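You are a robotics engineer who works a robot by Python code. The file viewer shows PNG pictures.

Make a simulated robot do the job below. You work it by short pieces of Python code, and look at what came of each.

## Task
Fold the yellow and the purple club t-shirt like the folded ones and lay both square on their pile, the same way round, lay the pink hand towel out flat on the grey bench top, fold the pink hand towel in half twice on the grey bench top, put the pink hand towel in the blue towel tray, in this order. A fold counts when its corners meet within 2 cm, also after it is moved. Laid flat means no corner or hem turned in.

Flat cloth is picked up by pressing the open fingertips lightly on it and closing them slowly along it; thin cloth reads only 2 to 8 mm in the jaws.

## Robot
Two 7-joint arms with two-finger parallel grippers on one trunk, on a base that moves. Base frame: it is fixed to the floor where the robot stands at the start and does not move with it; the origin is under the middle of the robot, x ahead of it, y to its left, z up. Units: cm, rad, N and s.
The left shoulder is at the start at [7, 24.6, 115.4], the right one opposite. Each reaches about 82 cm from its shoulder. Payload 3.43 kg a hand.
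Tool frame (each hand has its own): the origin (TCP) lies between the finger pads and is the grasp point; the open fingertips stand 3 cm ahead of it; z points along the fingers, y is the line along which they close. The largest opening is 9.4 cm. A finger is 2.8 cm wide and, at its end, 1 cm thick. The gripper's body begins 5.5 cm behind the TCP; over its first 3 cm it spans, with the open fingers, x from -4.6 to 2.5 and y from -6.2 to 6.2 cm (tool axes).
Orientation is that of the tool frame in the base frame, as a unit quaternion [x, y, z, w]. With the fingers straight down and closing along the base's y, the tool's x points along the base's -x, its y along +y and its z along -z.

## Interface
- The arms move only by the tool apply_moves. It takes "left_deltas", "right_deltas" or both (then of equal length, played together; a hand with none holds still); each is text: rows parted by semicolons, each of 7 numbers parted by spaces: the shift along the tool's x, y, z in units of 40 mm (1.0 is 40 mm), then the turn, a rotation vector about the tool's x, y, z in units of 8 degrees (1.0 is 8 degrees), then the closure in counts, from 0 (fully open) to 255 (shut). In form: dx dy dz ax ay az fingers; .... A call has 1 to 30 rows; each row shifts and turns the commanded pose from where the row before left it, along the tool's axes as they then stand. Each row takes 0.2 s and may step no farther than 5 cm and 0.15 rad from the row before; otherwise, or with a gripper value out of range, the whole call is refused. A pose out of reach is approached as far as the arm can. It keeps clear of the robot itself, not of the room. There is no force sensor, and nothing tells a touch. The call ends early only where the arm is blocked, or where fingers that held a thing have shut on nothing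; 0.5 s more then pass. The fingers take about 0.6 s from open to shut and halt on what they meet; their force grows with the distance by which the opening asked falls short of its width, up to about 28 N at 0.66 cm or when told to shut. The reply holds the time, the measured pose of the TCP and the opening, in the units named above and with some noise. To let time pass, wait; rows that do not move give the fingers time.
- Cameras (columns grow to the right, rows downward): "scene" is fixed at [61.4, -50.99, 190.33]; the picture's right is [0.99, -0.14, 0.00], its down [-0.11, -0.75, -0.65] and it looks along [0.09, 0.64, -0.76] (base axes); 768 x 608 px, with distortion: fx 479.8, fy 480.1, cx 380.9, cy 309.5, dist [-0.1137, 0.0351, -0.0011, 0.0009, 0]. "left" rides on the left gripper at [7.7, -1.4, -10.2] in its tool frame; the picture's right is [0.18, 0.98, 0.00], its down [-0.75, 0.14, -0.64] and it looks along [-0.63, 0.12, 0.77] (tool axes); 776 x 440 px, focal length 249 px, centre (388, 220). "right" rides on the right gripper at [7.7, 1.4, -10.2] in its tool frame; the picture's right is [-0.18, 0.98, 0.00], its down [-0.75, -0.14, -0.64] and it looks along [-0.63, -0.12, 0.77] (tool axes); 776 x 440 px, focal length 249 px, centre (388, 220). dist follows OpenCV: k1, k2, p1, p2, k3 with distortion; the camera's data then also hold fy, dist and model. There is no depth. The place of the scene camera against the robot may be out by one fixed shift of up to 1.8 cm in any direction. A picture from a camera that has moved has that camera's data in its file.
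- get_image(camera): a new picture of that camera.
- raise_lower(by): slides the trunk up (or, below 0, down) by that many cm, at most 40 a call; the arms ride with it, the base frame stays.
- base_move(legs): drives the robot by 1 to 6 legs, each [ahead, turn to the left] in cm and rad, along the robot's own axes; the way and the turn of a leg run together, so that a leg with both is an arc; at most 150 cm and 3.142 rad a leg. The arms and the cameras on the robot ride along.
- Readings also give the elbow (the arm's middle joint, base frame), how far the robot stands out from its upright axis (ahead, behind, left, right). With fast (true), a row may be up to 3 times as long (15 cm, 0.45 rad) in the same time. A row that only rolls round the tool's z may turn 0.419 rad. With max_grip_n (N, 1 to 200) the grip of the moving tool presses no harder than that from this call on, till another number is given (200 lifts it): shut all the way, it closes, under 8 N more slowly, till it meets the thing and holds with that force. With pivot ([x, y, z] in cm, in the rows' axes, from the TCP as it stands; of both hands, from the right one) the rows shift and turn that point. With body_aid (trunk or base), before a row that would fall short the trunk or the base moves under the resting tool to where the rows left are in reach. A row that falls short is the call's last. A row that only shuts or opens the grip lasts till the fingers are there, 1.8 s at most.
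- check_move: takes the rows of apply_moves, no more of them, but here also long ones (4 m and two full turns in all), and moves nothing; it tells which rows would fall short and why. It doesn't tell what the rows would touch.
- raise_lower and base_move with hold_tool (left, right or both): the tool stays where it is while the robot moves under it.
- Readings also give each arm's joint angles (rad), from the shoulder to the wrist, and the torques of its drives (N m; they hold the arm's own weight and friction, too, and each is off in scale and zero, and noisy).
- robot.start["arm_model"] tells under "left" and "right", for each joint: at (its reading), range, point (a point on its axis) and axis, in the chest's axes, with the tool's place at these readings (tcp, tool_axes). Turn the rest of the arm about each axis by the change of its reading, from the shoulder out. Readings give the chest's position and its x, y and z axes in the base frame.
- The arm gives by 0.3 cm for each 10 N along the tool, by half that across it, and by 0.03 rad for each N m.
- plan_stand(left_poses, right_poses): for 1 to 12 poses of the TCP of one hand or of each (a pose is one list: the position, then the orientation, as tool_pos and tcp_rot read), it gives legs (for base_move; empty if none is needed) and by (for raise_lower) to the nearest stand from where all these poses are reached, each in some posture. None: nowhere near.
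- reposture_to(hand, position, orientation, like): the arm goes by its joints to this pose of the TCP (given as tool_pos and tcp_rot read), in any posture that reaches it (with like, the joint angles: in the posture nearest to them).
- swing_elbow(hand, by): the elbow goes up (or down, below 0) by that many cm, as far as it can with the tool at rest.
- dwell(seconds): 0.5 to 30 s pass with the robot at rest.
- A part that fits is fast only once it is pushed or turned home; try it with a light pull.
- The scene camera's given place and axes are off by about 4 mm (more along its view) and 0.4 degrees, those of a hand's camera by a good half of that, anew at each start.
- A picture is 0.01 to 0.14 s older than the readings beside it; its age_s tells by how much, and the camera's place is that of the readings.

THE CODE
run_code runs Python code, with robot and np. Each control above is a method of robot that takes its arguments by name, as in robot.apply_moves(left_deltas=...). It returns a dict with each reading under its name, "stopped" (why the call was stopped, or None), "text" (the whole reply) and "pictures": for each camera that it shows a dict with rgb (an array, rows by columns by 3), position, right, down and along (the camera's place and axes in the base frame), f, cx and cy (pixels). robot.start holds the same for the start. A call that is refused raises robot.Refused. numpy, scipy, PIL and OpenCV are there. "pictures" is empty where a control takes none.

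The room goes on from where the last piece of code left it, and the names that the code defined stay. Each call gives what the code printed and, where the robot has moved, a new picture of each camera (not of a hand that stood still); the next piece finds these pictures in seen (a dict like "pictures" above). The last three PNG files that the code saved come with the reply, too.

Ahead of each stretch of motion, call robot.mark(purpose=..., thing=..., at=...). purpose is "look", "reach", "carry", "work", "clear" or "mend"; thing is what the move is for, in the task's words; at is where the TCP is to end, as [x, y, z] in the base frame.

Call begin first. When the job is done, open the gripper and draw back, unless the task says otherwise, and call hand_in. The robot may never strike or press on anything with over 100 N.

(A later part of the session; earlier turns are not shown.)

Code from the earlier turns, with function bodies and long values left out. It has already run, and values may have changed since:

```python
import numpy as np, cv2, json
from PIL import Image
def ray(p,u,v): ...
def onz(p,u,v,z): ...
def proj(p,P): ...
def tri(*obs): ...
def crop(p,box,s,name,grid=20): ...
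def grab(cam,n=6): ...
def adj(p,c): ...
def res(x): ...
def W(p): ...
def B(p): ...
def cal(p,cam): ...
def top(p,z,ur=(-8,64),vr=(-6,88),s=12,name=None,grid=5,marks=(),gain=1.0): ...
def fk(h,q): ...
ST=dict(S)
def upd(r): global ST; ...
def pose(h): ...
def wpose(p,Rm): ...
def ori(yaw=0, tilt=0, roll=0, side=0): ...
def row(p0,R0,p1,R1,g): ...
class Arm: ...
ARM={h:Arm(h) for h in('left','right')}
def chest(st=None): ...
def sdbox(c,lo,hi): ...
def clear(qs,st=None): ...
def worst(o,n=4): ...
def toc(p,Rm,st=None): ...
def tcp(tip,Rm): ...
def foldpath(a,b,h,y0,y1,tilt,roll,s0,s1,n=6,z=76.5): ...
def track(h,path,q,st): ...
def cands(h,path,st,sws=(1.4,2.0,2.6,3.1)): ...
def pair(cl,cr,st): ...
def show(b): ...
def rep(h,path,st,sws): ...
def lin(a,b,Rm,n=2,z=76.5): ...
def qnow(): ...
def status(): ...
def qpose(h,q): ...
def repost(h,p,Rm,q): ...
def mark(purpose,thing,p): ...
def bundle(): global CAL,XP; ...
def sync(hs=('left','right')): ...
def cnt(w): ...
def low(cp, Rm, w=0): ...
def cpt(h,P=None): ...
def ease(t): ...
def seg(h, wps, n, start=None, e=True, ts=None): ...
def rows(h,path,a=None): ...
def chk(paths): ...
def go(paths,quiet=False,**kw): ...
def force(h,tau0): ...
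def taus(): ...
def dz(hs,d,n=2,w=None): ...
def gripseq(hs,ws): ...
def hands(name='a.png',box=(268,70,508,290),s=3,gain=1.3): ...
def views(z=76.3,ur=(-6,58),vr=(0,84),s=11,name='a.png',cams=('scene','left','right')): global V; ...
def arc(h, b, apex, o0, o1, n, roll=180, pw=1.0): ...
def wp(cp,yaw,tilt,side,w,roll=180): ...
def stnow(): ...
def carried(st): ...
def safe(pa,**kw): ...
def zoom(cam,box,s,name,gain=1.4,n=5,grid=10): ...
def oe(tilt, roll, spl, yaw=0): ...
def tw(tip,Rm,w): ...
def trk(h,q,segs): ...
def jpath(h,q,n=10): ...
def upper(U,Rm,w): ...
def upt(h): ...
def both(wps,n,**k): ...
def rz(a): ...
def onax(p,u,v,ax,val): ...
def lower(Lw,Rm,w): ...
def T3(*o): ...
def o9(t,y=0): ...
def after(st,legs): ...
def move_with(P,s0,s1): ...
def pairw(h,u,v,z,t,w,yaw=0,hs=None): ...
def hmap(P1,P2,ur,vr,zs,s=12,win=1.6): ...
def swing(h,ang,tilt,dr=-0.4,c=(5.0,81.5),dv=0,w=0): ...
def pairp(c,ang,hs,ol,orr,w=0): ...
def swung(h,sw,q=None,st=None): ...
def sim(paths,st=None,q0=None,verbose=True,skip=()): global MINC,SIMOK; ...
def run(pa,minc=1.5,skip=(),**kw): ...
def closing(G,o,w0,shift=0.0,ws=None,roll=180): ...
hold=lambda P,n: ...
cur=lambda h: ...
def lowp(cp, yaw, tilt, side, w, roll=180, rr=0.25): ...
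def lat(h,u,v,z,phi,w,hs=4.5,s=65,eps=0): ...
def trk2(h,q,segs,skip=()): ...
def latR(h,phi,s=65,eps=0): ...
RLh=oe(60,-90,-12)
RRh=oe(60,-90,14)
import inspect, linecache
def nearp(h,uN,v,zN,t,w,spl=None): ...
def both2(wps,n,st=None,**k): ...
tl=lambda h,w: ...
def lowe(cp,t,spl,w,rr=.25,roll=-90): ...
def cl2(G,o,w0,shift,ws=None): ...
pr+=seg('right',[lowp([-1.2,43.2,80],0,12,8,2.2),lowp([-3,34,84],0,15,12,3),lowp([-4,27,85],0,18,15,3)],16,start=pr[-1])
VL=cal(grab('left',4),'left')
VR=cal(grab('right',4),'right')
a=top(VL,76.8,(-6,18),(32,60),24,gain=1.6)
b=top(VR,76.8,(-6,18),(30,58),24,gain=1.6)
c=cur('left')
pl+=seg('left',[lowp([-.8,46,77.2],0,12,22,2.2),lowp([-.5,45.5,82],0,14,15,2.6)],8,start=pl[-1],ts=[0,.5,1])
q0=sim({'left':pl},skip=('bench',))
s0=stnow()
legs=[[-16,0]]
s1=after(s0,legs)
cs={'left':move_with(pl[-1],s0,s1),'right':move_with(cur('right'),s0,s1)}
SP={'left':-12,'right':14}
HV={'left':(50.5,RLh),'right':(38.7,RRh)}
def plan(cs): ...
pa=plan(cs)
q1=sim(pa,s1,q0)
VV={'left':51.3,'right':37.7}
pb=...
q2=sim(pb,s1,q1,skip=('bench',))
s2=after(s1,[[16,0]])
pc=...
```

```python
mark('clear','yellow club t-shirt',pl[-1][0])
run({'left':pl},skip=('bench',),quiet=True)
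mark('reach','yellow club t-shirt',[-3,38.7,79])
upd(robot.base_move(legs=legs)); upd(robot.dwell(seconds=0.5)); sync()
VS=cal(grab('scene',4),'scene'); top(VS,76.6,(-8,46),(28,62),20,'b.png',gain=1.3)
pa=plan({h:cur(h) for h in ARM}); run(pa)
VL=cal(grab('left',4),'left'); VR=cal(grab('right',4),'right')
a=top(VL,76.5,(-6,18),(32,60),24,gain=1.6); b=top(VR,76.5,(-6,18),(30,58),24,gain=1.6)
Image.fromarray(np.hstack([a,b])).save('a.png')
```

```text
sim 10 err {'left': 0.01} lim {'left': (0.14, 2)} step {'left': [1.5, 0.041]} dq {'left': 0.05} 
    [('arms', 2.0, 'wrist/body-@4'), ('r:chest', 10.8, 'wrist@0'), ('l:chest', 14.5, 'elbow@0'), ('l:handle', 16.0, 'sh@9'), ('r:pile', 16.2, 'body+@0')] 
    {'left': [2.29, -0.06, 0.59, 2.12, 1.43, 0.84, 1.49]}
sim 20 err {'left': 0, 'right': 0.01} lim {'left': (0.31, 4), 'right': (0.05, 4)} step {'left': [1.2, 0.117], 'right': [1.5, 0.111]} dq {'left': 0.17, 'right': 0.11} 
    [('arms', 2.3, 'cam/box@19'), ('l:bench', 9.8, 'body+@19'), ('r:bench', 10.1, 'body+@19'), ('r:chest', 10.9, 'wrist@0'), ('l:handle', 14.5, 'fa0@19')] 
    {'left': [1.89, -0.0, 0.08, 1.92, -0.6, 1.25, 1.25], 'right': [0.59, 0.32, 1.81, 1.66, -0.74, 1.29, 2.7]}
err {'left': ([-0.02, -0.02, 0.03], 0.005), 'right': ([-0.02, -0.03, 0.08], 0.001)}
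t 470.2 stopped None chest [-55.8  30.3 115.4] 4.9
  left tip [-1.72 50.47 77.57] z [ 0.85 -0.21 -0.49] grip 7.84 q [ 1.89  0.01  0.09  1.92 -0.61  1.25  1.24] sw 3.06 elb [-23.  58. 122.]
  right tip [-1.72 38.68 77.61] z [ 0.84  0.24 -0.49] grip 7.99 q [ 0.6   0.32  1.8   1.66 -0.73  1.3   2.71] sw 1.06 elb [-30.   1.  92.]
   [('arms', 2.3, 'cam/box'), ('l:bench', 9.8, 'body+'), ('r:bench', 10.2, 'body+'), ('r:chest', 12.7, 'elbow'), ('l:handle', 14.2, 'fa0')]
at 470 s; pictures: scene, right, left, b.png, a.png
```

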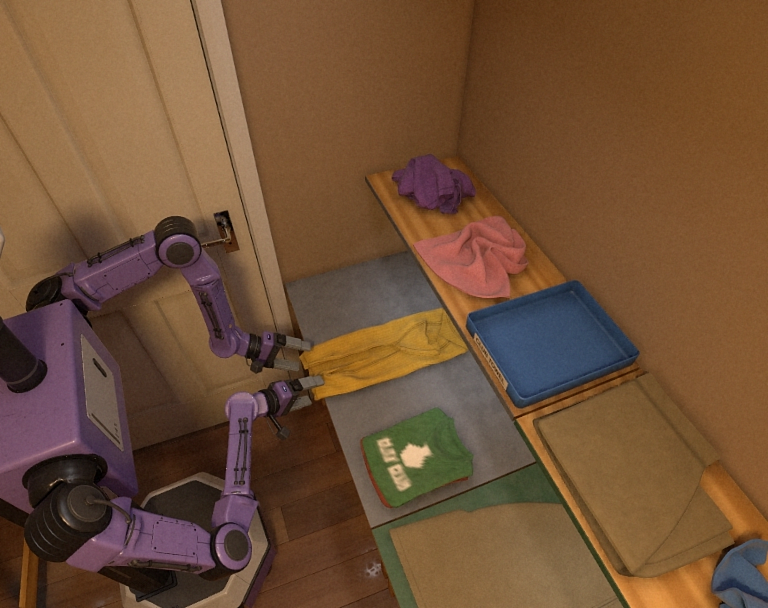

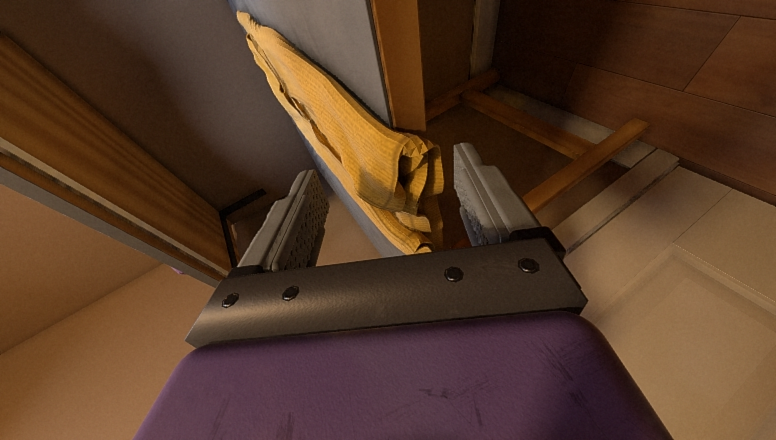

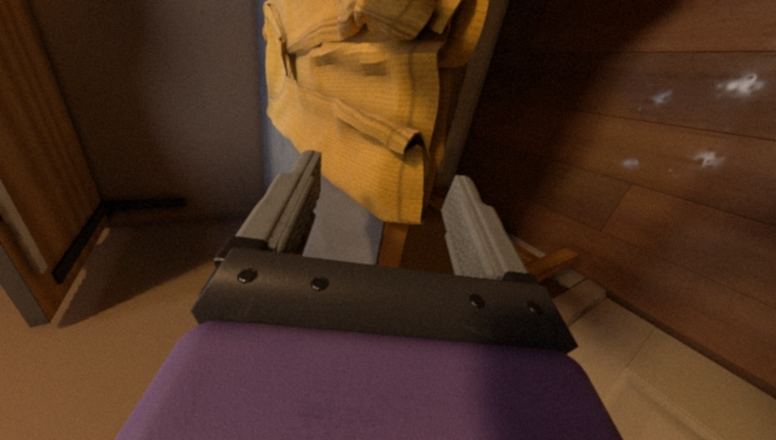

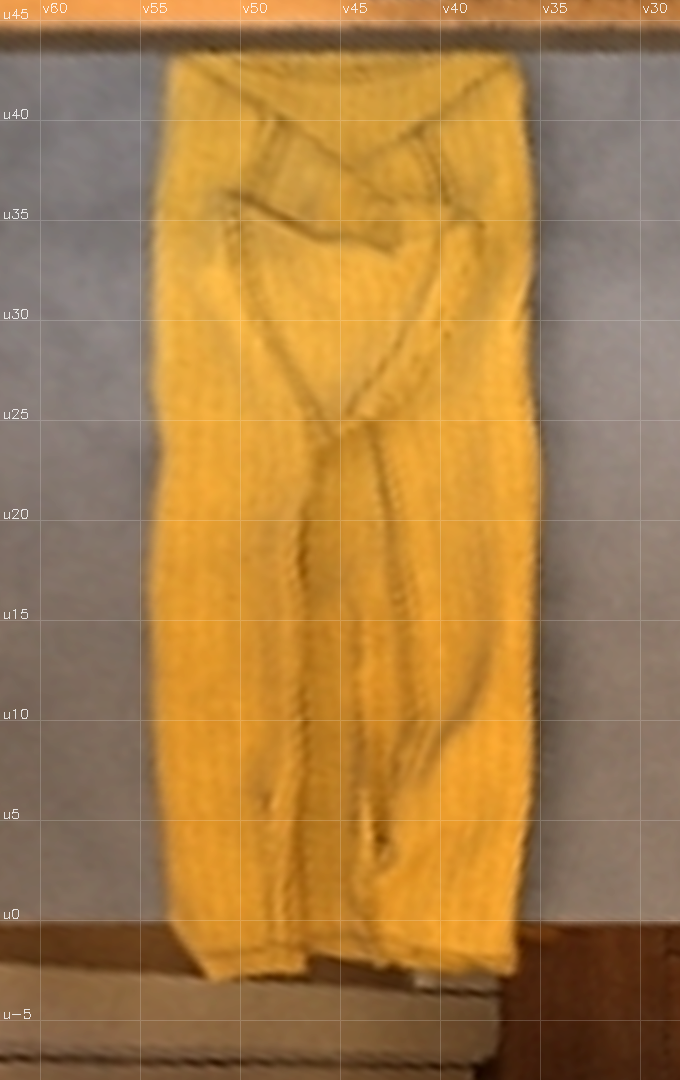

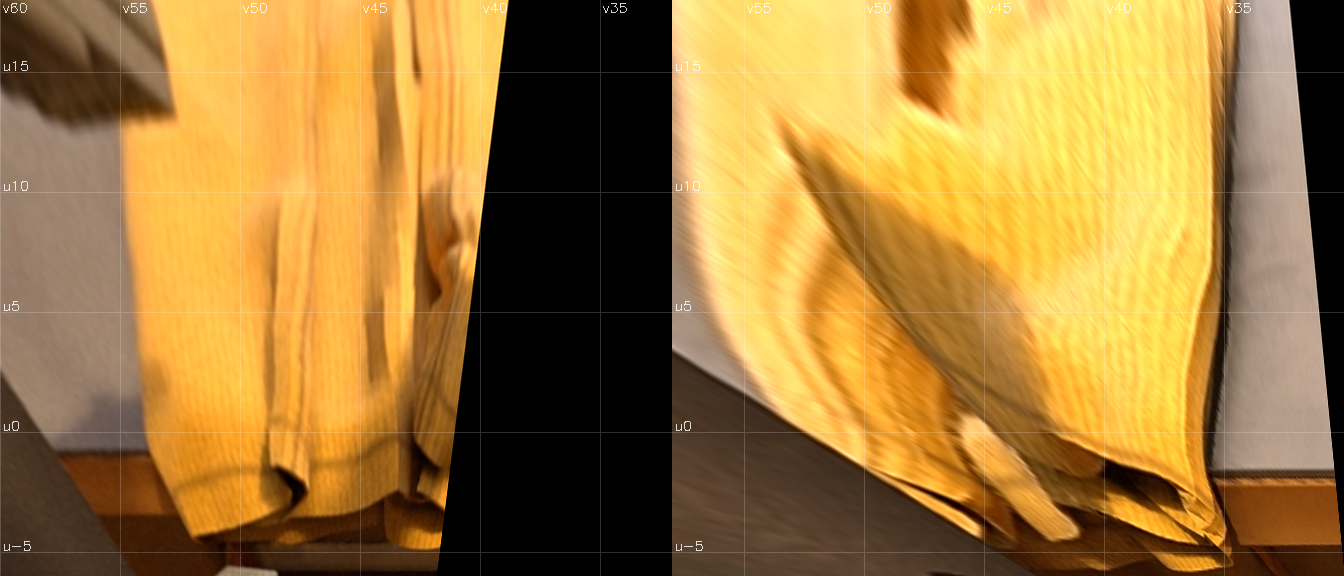

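```python
HV={'left':(50.4,RLh),'right':(38.8,RRh)}
pa={h:seg(h,[upper([0.7,v,77.6],Rm,7.5),upper([0.5,v,76.45],Rm,3.5),upper([0.1,v,76.45],Rm,0.6)],13,ts=[0,.3,.65,1],e=False) for h,(v,Rm) in HV.items()}
for h in pa: pa[h]+=[(pa[h][-1][0]+np.array([-.1*i,0,.05*i]),pa[h][-1][1],0) for i in(1,2,3)]
mark('reach','yellow club t-shirt',pa['right'][-1][0])
if run(pa,skip=('bench',),quiet=True):
    print('grips',ST['left_grip_width'],ST['right_grip_width'])
    VV={'left':51.4,'right':37.9}
    if min(ST['left_grip_width'],ST['right_grip_width'])>.3:
        mark('work','yellow club t-shirt',[14,37.9,80])
        pb={h:seg(h,[tw([-3,VV[h],79],oe(55,-90,SP[h]),0),tw([-8,VV[h],84],oe(40,-90,SP[h]),0)],9) for h in ARM}
        run(pb,skip=('bench',))
hands('a.png',box=(200,20,560,260),s=2.5); VS=cal(grab('scene',4),'scene'); a=top(VS,76.8,(-12,44),(20,75),16,'b.png',gain=1.3)
```

```text
sim 16 err {'left': 0.01, 'right': 0.01} lim {'left': (0.4, 2), 'right': (0.21, 7)} step {'left': [1.2, 0], 'right': [1.2, 0]} dq {'left': 0.04, 'right': 0.04} 
    [('arms', 2.1, 'cam/box@8'), ('r:chest', 11.7, 'elbow@3'), ('r:pile', 13.6, 'cam@12'), ('l:handle', 13.9, 'fa0@7'), ('l:wall', 18.2, 'elbow@12')] 
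    {'left': [1.84, 0.01, 0.09, 1.84, -0.59, 1.21, 1.26], 'right': [0.61, 0.3, 1.8, 1.58, -0.71, 1.23, 2.74]}
grips 0.48 0.67
sim 9 err {'left': 0, 'right': 0} lim {'left': (0.27, 4), 'right': (0.29, 7)} step {'left': [1.6, 0.057], 'right': [1.6, 0.057]} dq {'left': 0.09, 'right': 0.08} 
    [('arms', 2.6, 'cam/box@0'), ('r:chest', 12.5, 'elbow@0'), ('l:handle', 13.3, 'fa1@2'), ('r:pile', 14.2, 'cam@0'), ('l:wall', 15.9, 'elbow@8')] 
    {'left': [2.33, 0.11, 0.1, 2.24, -0.46, 0.68, 1.46], 'right': [0.71, 0.38, 1.88, 1.98, -0.37, 1.73, 2.39]}
err {'left': ([0.01, 0.03, 0.0], 0.003), 'right': ([-0.0, 0.07, 0.01], 0.003)}
t 476.4 stopped None chest [-55.8  30.3 115.4] 4.9
  left tip [-7.98 51.43 84.01] z [ 0.63 -0.21 -0.75] grip 0.46 q [ 2.33  0.11  0.1   2.24 -0.46  0.69  1.46] sw 3.0 elb [-28.  60. 133.]
  right tip [-8.   37.96 84.01] z [ 0.62  0.24 -0.74] grip 0.64 q [ 0.72  0.38  1.87  1.98 -0.36  1.74  2.4 ] sw 1.08 elb [-27.  -0.  95.]
   [('arms', 3.9, 'cam/box'), ('l:handle', 14.0, 'fa2'), ('r:chest', 14.6, 'fa1'), ('l:wall', 16.0, 'elbow'), ('l:chest', 18.0, 'elbow')]
at 476 s; pictures: scene, right, left, a.png, b.png
```

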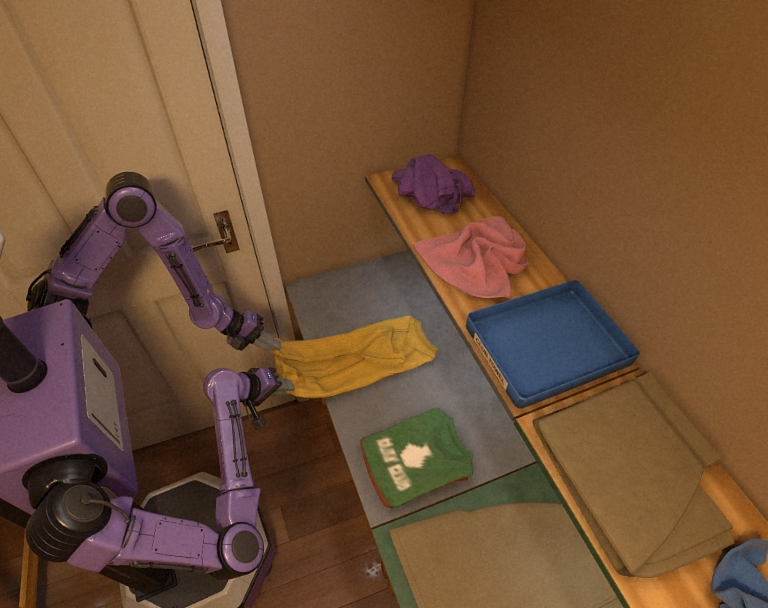

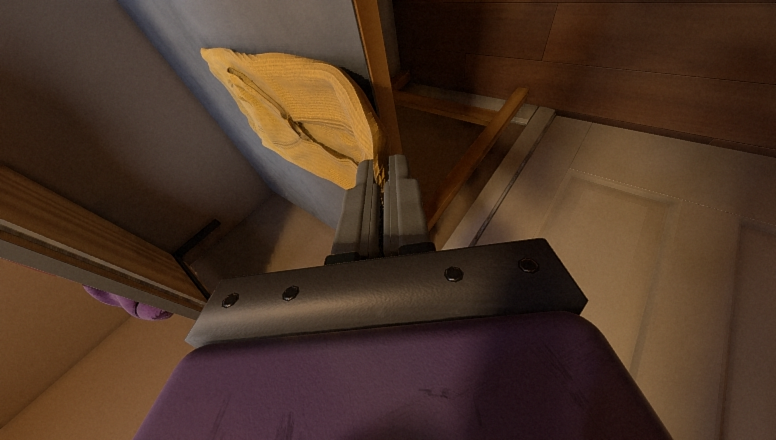

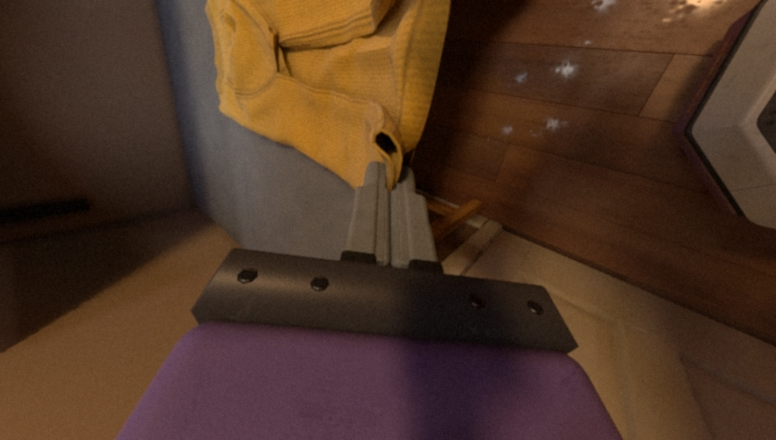

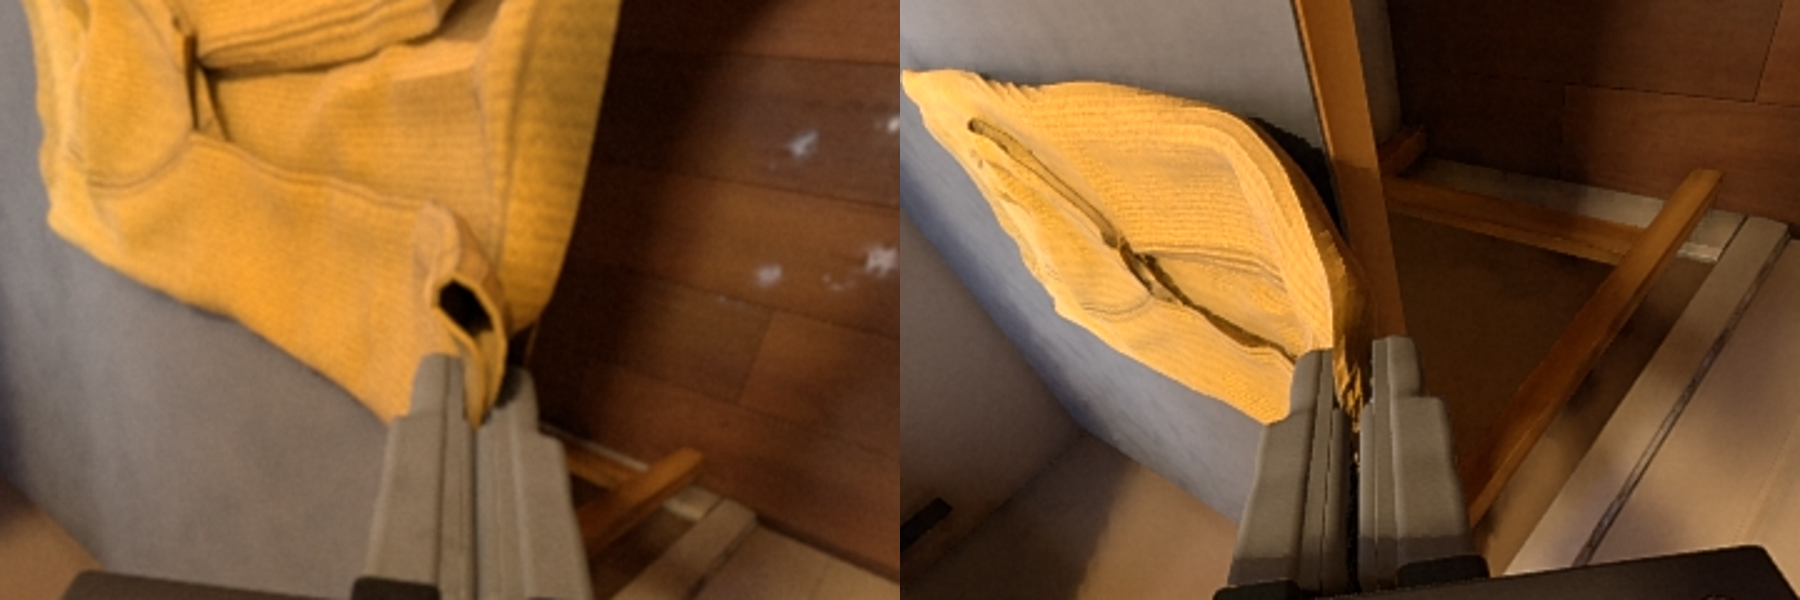

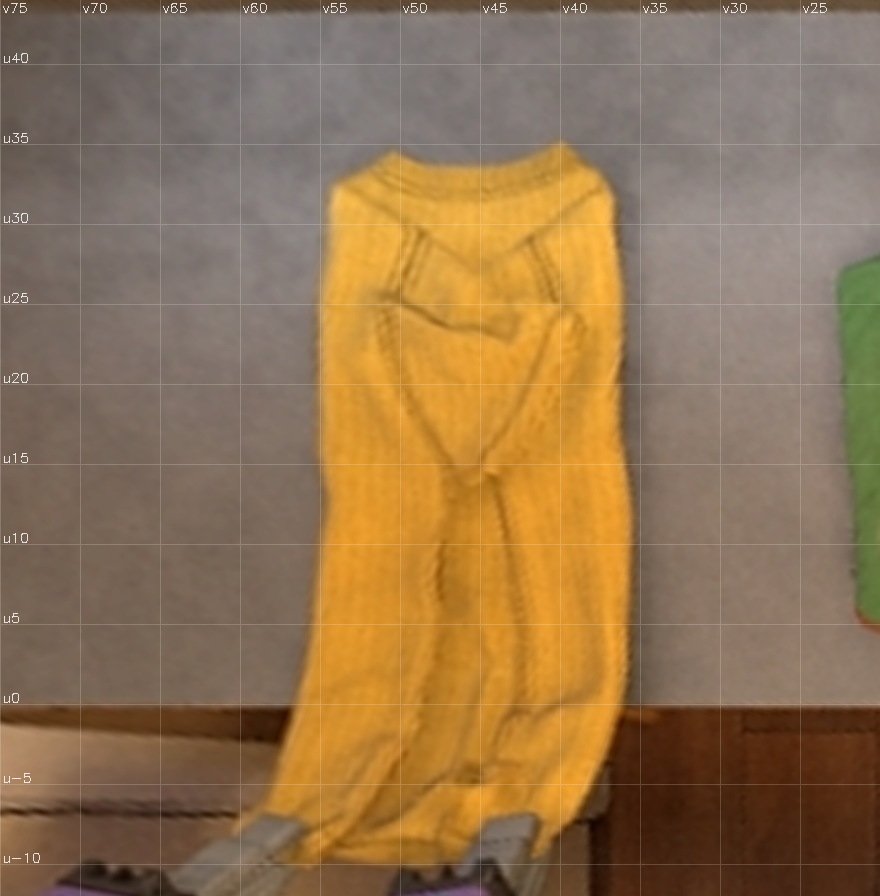

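```python
VV={'left':51.8,'right':38.0}
pb=both([(-13,0,89.5,21,0),(-17.3,0,94.6,2,0)],11)
run(pb,skip=('bench',))
VS=cal(grab('scene',4),'scene'); a=top(VS,76.6,(-12,30),(25,70),18,'b.png',gain=1.3)
```

```text
sim 11 err {'left': 0, 'right': 0} lim {'left': (0.17, 1), 'right': (0.44, 3)} step {'left': [1.6, 0.081], 'right': [1.6, 0.081]} dq {'left': 0.17, 'right': 0.08} 
    [('arms', 4.1, 'cam/box@0'), ('l:wall', 11.6, 'elbow@10'), ('l:handle', 13.7, 'wrist@4'), ('r:chest', 14.7, 'fa1@0'), ('l:chest', 18.0, 'fa1@5')] 
    {'left': [2.8, 0.3, 0.17, 2.24, -0.06, -0.67, 1.91], 'right': [0.96, 0.27, 2.12, 2.0, 0.21, 2.35, 2.21]}
err {'left': ([-0.05, -0.02, 0.01], 0.004), 'right': ([0.01, 0.06, 0.03], 0.002)}
t 479.2 stopped None chest [-55.8  30.3 115.5] 4.9
  left tip [-17.34  51.78  94.61] z [ 0.04 -0.21 -0.98] grip 0.43 q [ 2.8   0.3   0.17  2.24 -0.07 -0.66  1.91] sw 2.82 elb [-39.  65. 141.]
  right tip [-17.29  38.07  94.63] z [ 0.03  0.24 -0.97] grip 0.64 q [0.96 0.27 2.12 2.   0.22 2.34 2.21] sw 1.07 elb [-22.   3. 100.]
   [('arms', 4.3, 'cam/box'), ('l:wall', 11.5, 'elbow'), ('l:handle', 14.9, 'box'), ('r:chest', 17.4, 'elbow'), ('l:chest', 18.8, 'fa1')]
at 480 s; pictures: scene, right, left, b.png
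```

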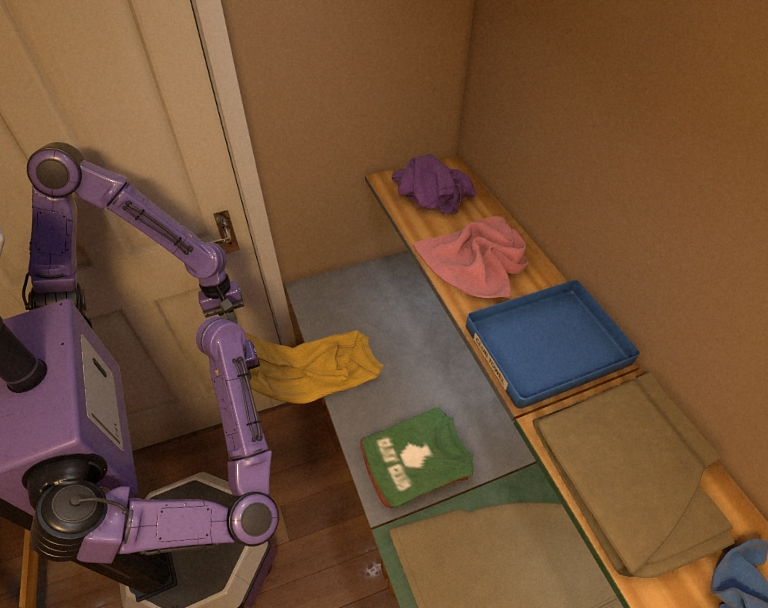

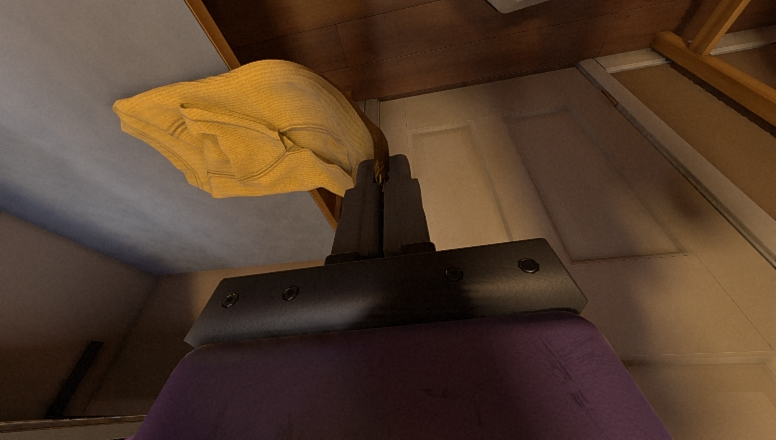

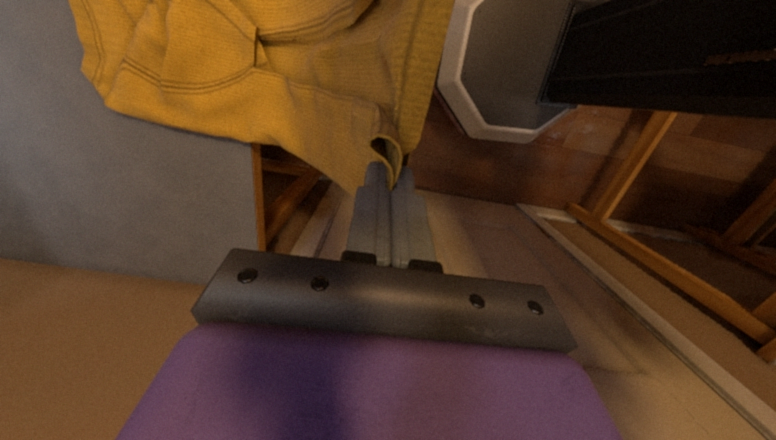

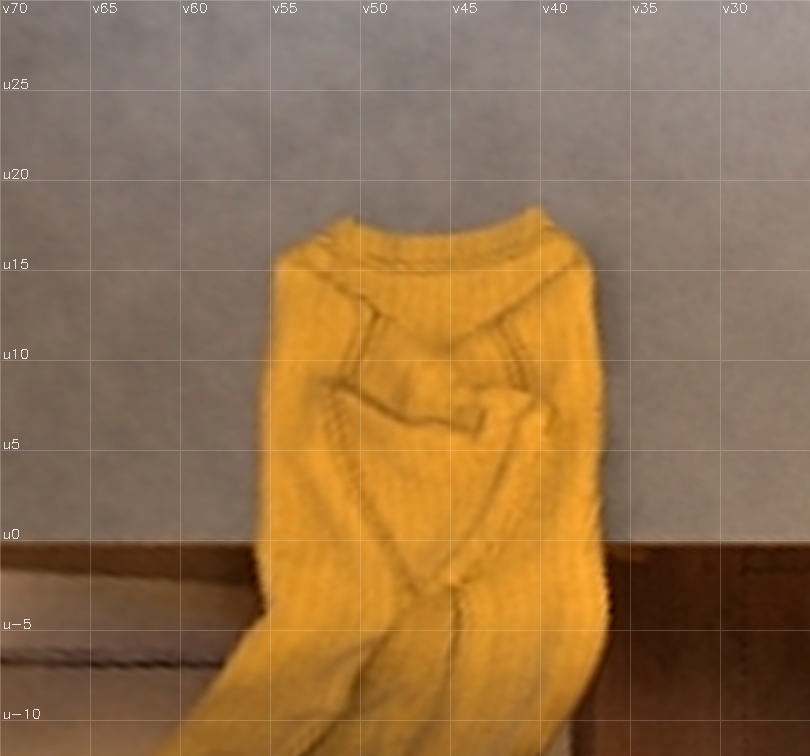

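```python
VL=zoom('left',(300,0,480,220),5,'a.png',2.2,6); VR=zoom('right',(280,50,440,210),6,'b.png',2.6,6); VS=zoom('scene',(225,305,335,415),9,'c.png',1.5,8)
```

```text
at 480 s; pictures: a.png, b.png, c.png
```

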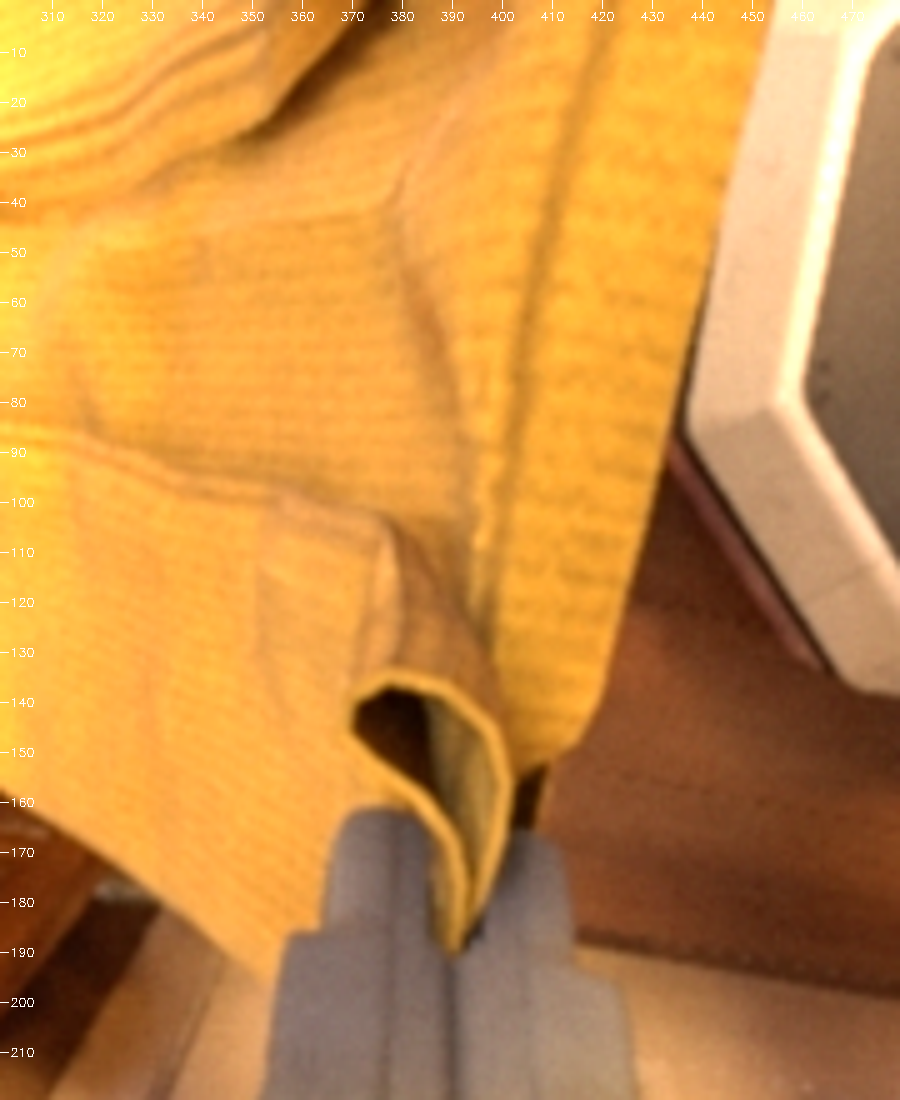

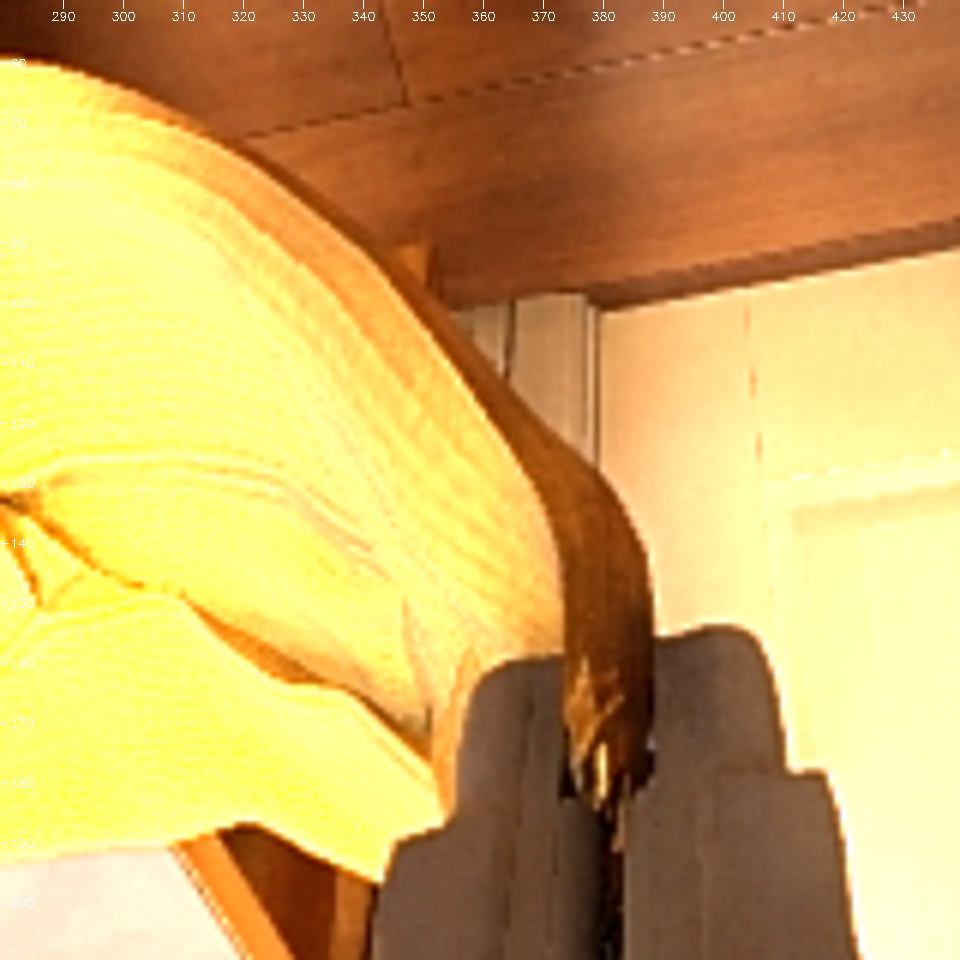

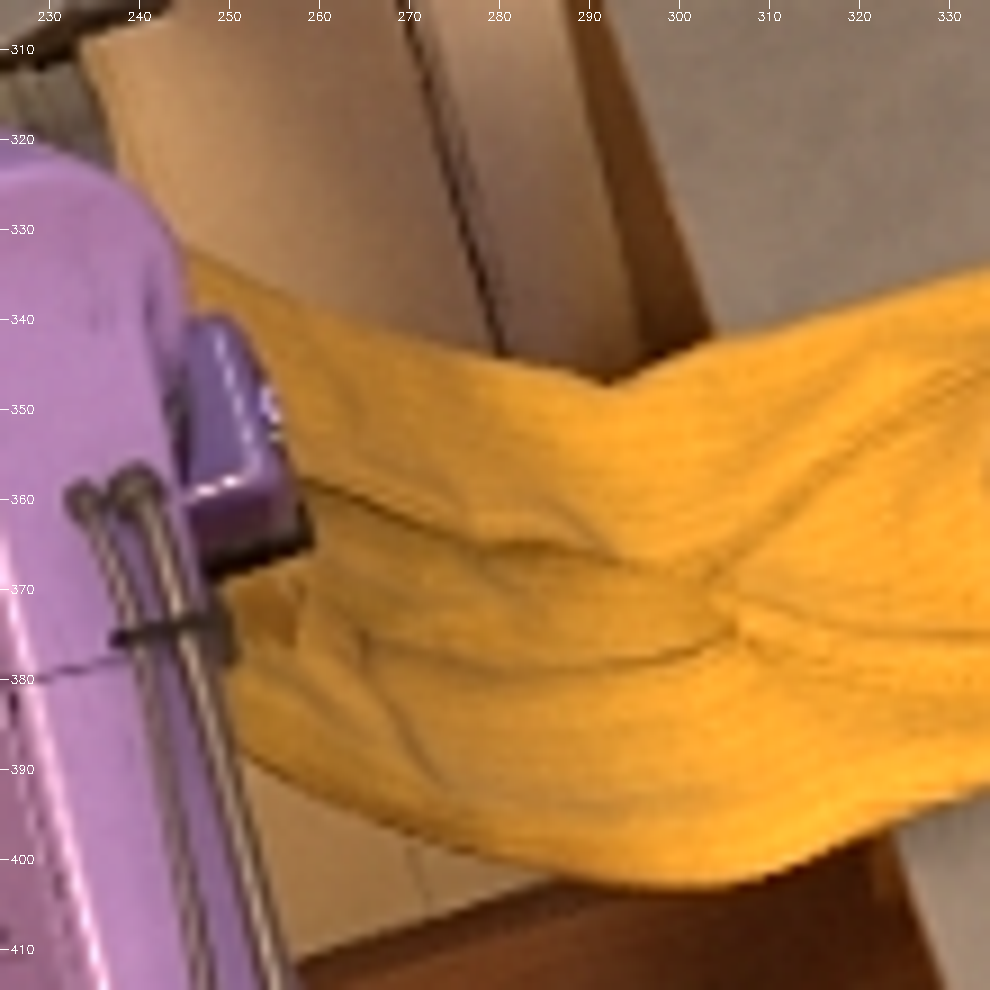

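```python
pa=both([(-13.5,-0.2,92.8,2,0)],4)
mark('work','yellow club t-shirt',[13.4,39,81])
run(pa,skip=('bench',),quiet=True)
upd(robot.base_move(legs=[[16,0]])); upd(robot.dwell(seconds=0.5)); sync()
VV={'left':52.9,'right':39.1}
pa=both([(7,0,87,-5,0),(11,0,81.7,-14,0),(12.9,0,78.9,-20,0)],12)
run(pa,skip=('bench',))
VS=cal(grab('scene',4),'scene'); top(VS,77,(-12,32),(20,70),18,'a.png',gain=1.3)
VL=cal(grab('left',4),'left'); VR=cal(grab('right',4),'right')
a=top(VL,77,(-8,26),(30,60),22,gain=1.4); b=top(VR,77,(-8,26),(30,60),22,gain=1.6)
Image.fromarray(np.hstack([a,b])).save('b.png')
```

```text
sim 4 err {'left': 0.01, 'right': 0.01} lim {'left': (0.2, 1), 'right': (0.43, 3)} step {'left': [1.3, 0], 'right': [1.3, 0]} dq {'left': 0.05, 'right': 0.04} 
    [('arms', 4.3, 'cam/box@0'), ('l:wall', 11.6, 'elbow@0'), ('l:handle', 14.9, 'box@0'), ('r:chest', 17.3, 'elbow@3'), ('l:frame', 18.9, 'fa2@3')] 
    {'left': [2.65, 0.28, 0.2, 2.09, -0.06, -0.68, 1.9], 'right': [0.94, 0.27, 2.14, 1.88, 0.24, 2.27, 2.14]}
sim 12 err {'left': 0, 'right': 0} lim {'left': (0.35, 1), 'right': (0.36, 3)} step {'left': [2.0, 0.044], 'right': [2.0, 0.044]} dq {'left': 0.12, 'right': 0.12} 
    [('arms', 4.3, 'cam/box@4'), ('l:shelf', 6.7, 'wrist@11'), ('r:shelf', 6.8, 'wrist@11'), ('l:frame', 9.7, 'elbow@4'), ('r:pile', 9.9, 'cam@11')] 
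    {'left': [1.79, 0.11, 0.33, 1.01, 0.22, -1.38, 2.04], 'right': [0.99, -0.01, 2.21, 0.84, 0.46, 2.04, 1.69]}
err {'left': ([-0.02, -0.04, -0.01], 0.004), 'right': ([-0.04, -0.03, -0.02], 0.005)}
t 487.8 stopped None chest [-39.7  31.7 115.5] 5.0
  left tip [12.86 52.87 78.9 ] z [-0.34 -0.21 -0.92] grip 0.43 q [ 1.8   0.1   0.31  1.01  0.25 -1.39  2.03] sw 2.83 elb [ -6.  61. 119.]
  right tip [12.86 39.08 78.89] z [-0.33  0.24 -0.91] grip 0.64 q [ 0.99 -0.01  2.2   0.85  0.48  2.03  1.7 ] sw 0.89 elb [ -6.  13. 101.]
   [('arms', 4.3, 'cam/box'), ('l:shelf', 6.7, 'wrist'), ('r:shelf', 6.9, 'wrist'), ('l:bench', 8.6, 'body-'), ('r:bench', 8.9, 'body-')]
at 488 s; pictures: scene, right, left, a.png, b.png
```

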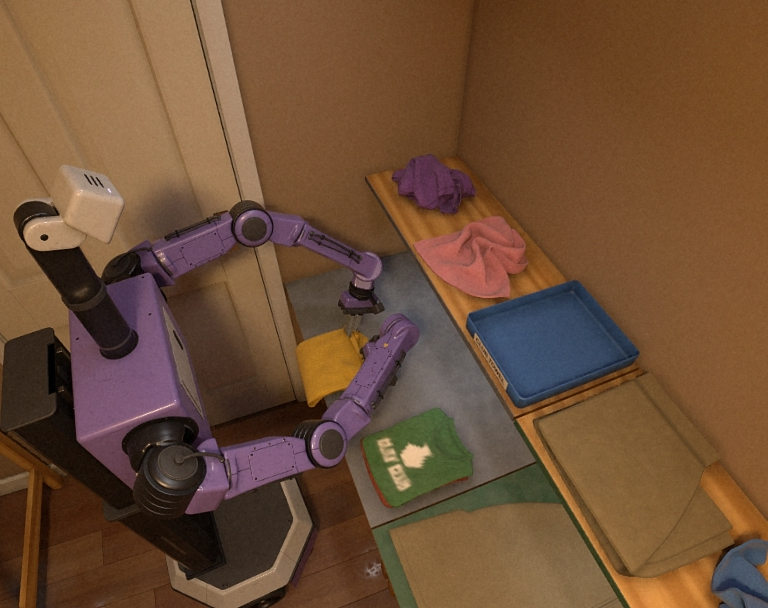

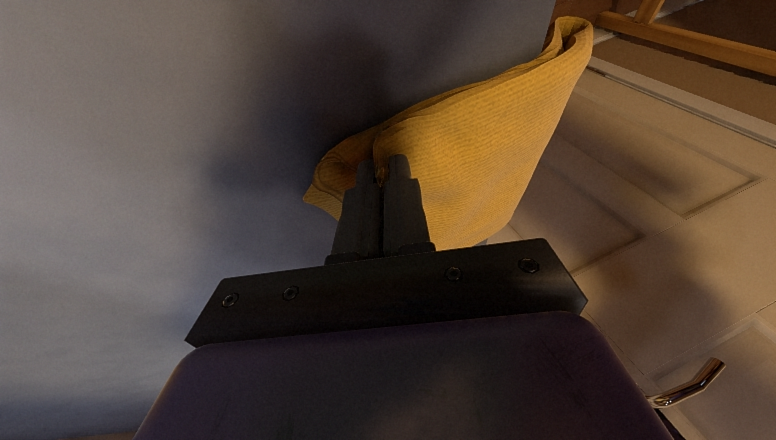

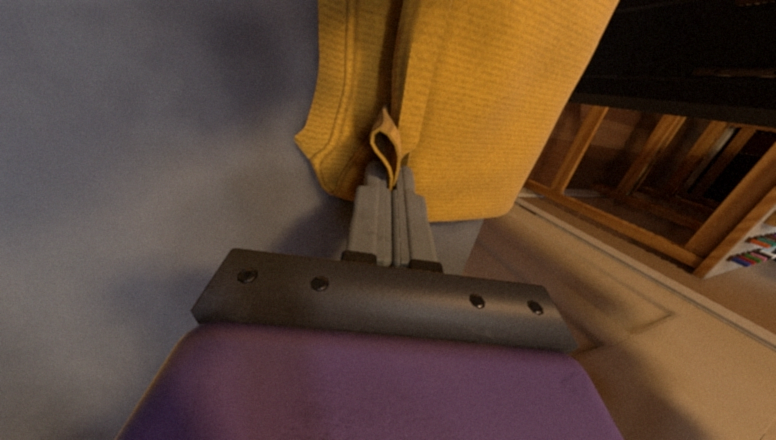

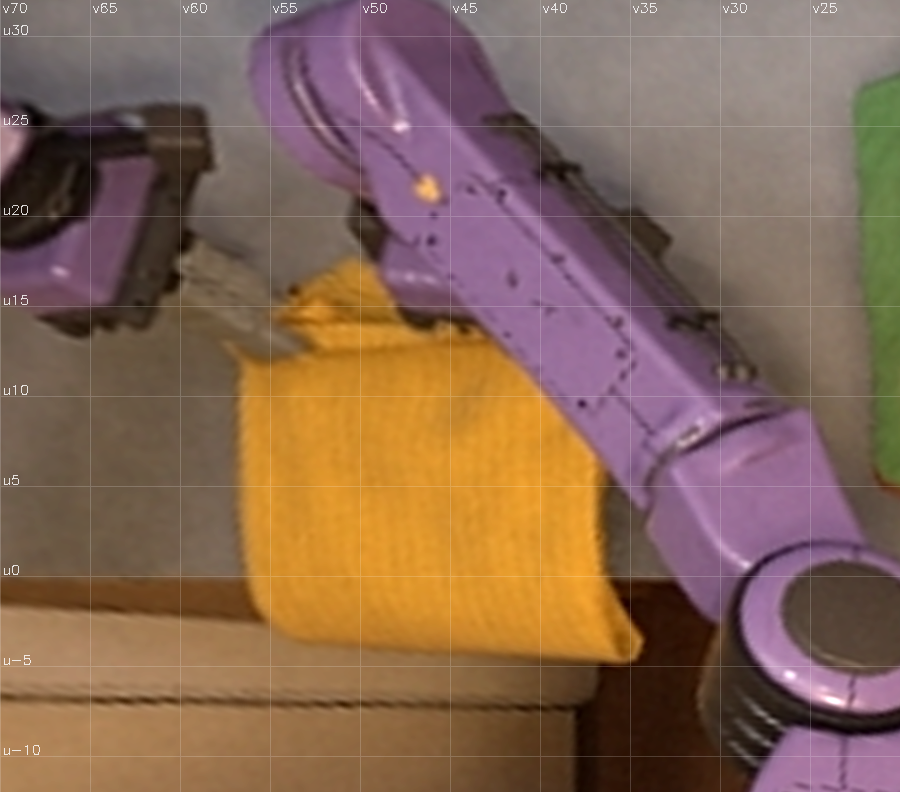

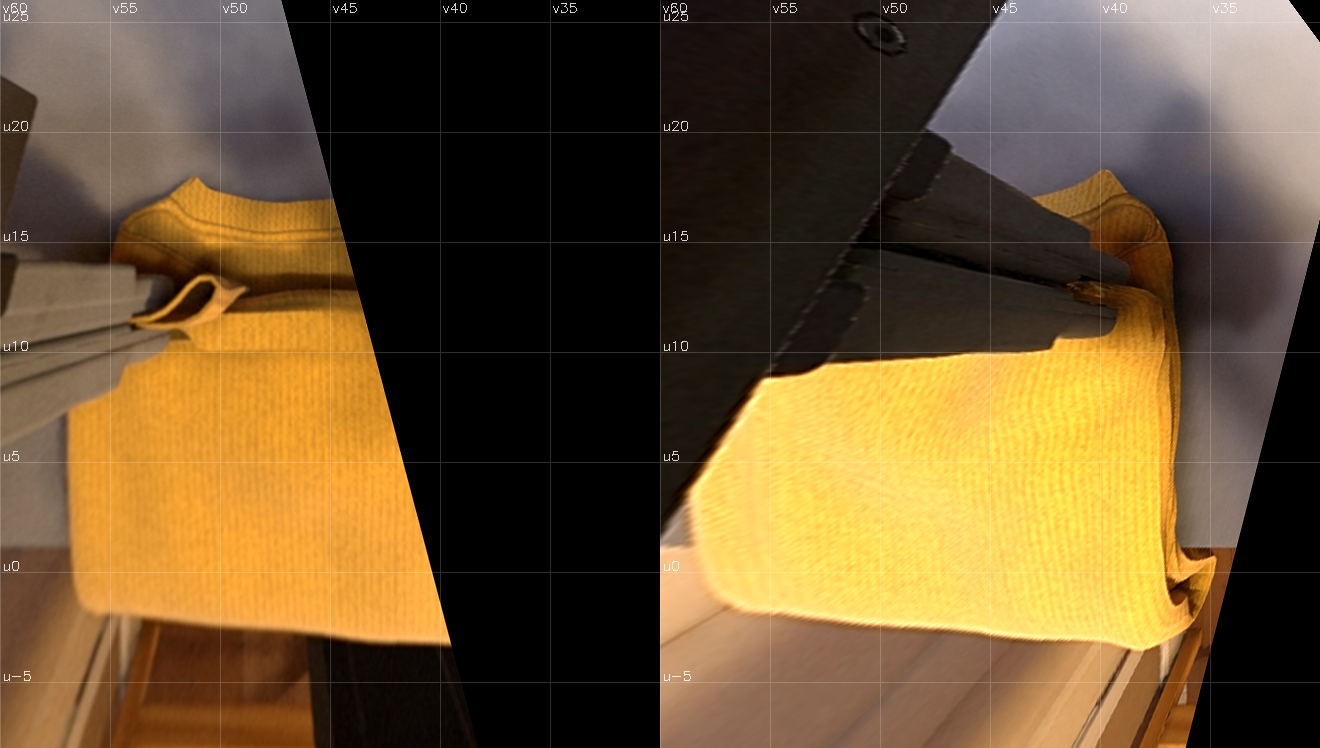

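```python
pa=both([(13.4,-0.4,78.3,-20,0)],3)
pb={h:pa[h]+seg(h,[tw([14.7,VV[h]-.4,78.4],oe(-17,-90,SP[h]),2.4),tw([18.2,VV[h]-.4,78.5],oe(-5,-90,SP[h]),2.4),tw([18.8,VV[h]-.4,83.5],oe(8,-90,SP[h]),2.6)],13,start=pa[h][-1],ts=[0,.3,.68,1],e=False) for h in ARM}
mark('work','yellow club t-shirt',pa['right'][-1][0])
run(pb,skip=('bench',))
VL=cal(grab('left',4),'left'); VR=cal(grab('right',4),'right')
a=top(VL,77,(-8,26),(30,60),22,gain=1.4); b=top(VR,77,(-8,26),(30,60),22,gain=1.6)
Image.fromarray(np.hstack([a,b])).save('a.png')
```

```text
sim 16 err {'left': 0, 'right': 0} lim {'left': (0.48, 2), 'right': (0.34, 3)} step {'left': [1.7, 0.055], 'right': [1.7, 0.055]} dq {'left': 0.1, 'right': 0.09} 
    [('arms', 4.3, 'cam/box@1'), ('l:shelf', 5.9, 'wrist@9'), ('r:shelf', 6.1, 'wrist@9'), ('r:pile', 9.2, 'cam@2'), ('r:tray', 11.4, 'wrist@9')] 
    {'left': [2.08, 0.14, 0.27, 1.39, 0.03, -0.69, 1.76], 'right': [0.94, 0.13, 2.19, 1.25, 0.27, 1.81, 1.91]}
err {'left': ([-0.05, -0.04, 0.02], 0.002), 'right': ([0.03, -0.05, -0.0], 0.004)}
t 491.7 stopped None chest [-39.7  31.7 115.6] 5.0
  left tip [18.75 52.47 83.52] z [ 0.13 -0.21 -0.97] grip 2.73 q [ 2.08  0.15  0.28  1.4   0.   -0.69  1.78] sw 2.84 elb [ -9.  62. 127.]
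  right tip [18.82 38.65 83.5 ] z [ 0.13  0.24 -0.96] grip 2.65 q [0.97 0.15 2.15 1.25 0.33 1.78 1.94] sw 0.97 elb [ -6.   8. 100.]
   [('arms', 4.2, 'cam/box'), ('r:shelf', 8.0, 'wrist'), ('l:shelf', 8.1, 'wrist'), ('l:frame', 11.7, 'elbow'), ('r:tray', 12.6, 'wrist')]
at 492 s; pictures: scene, right, left, a.png
```

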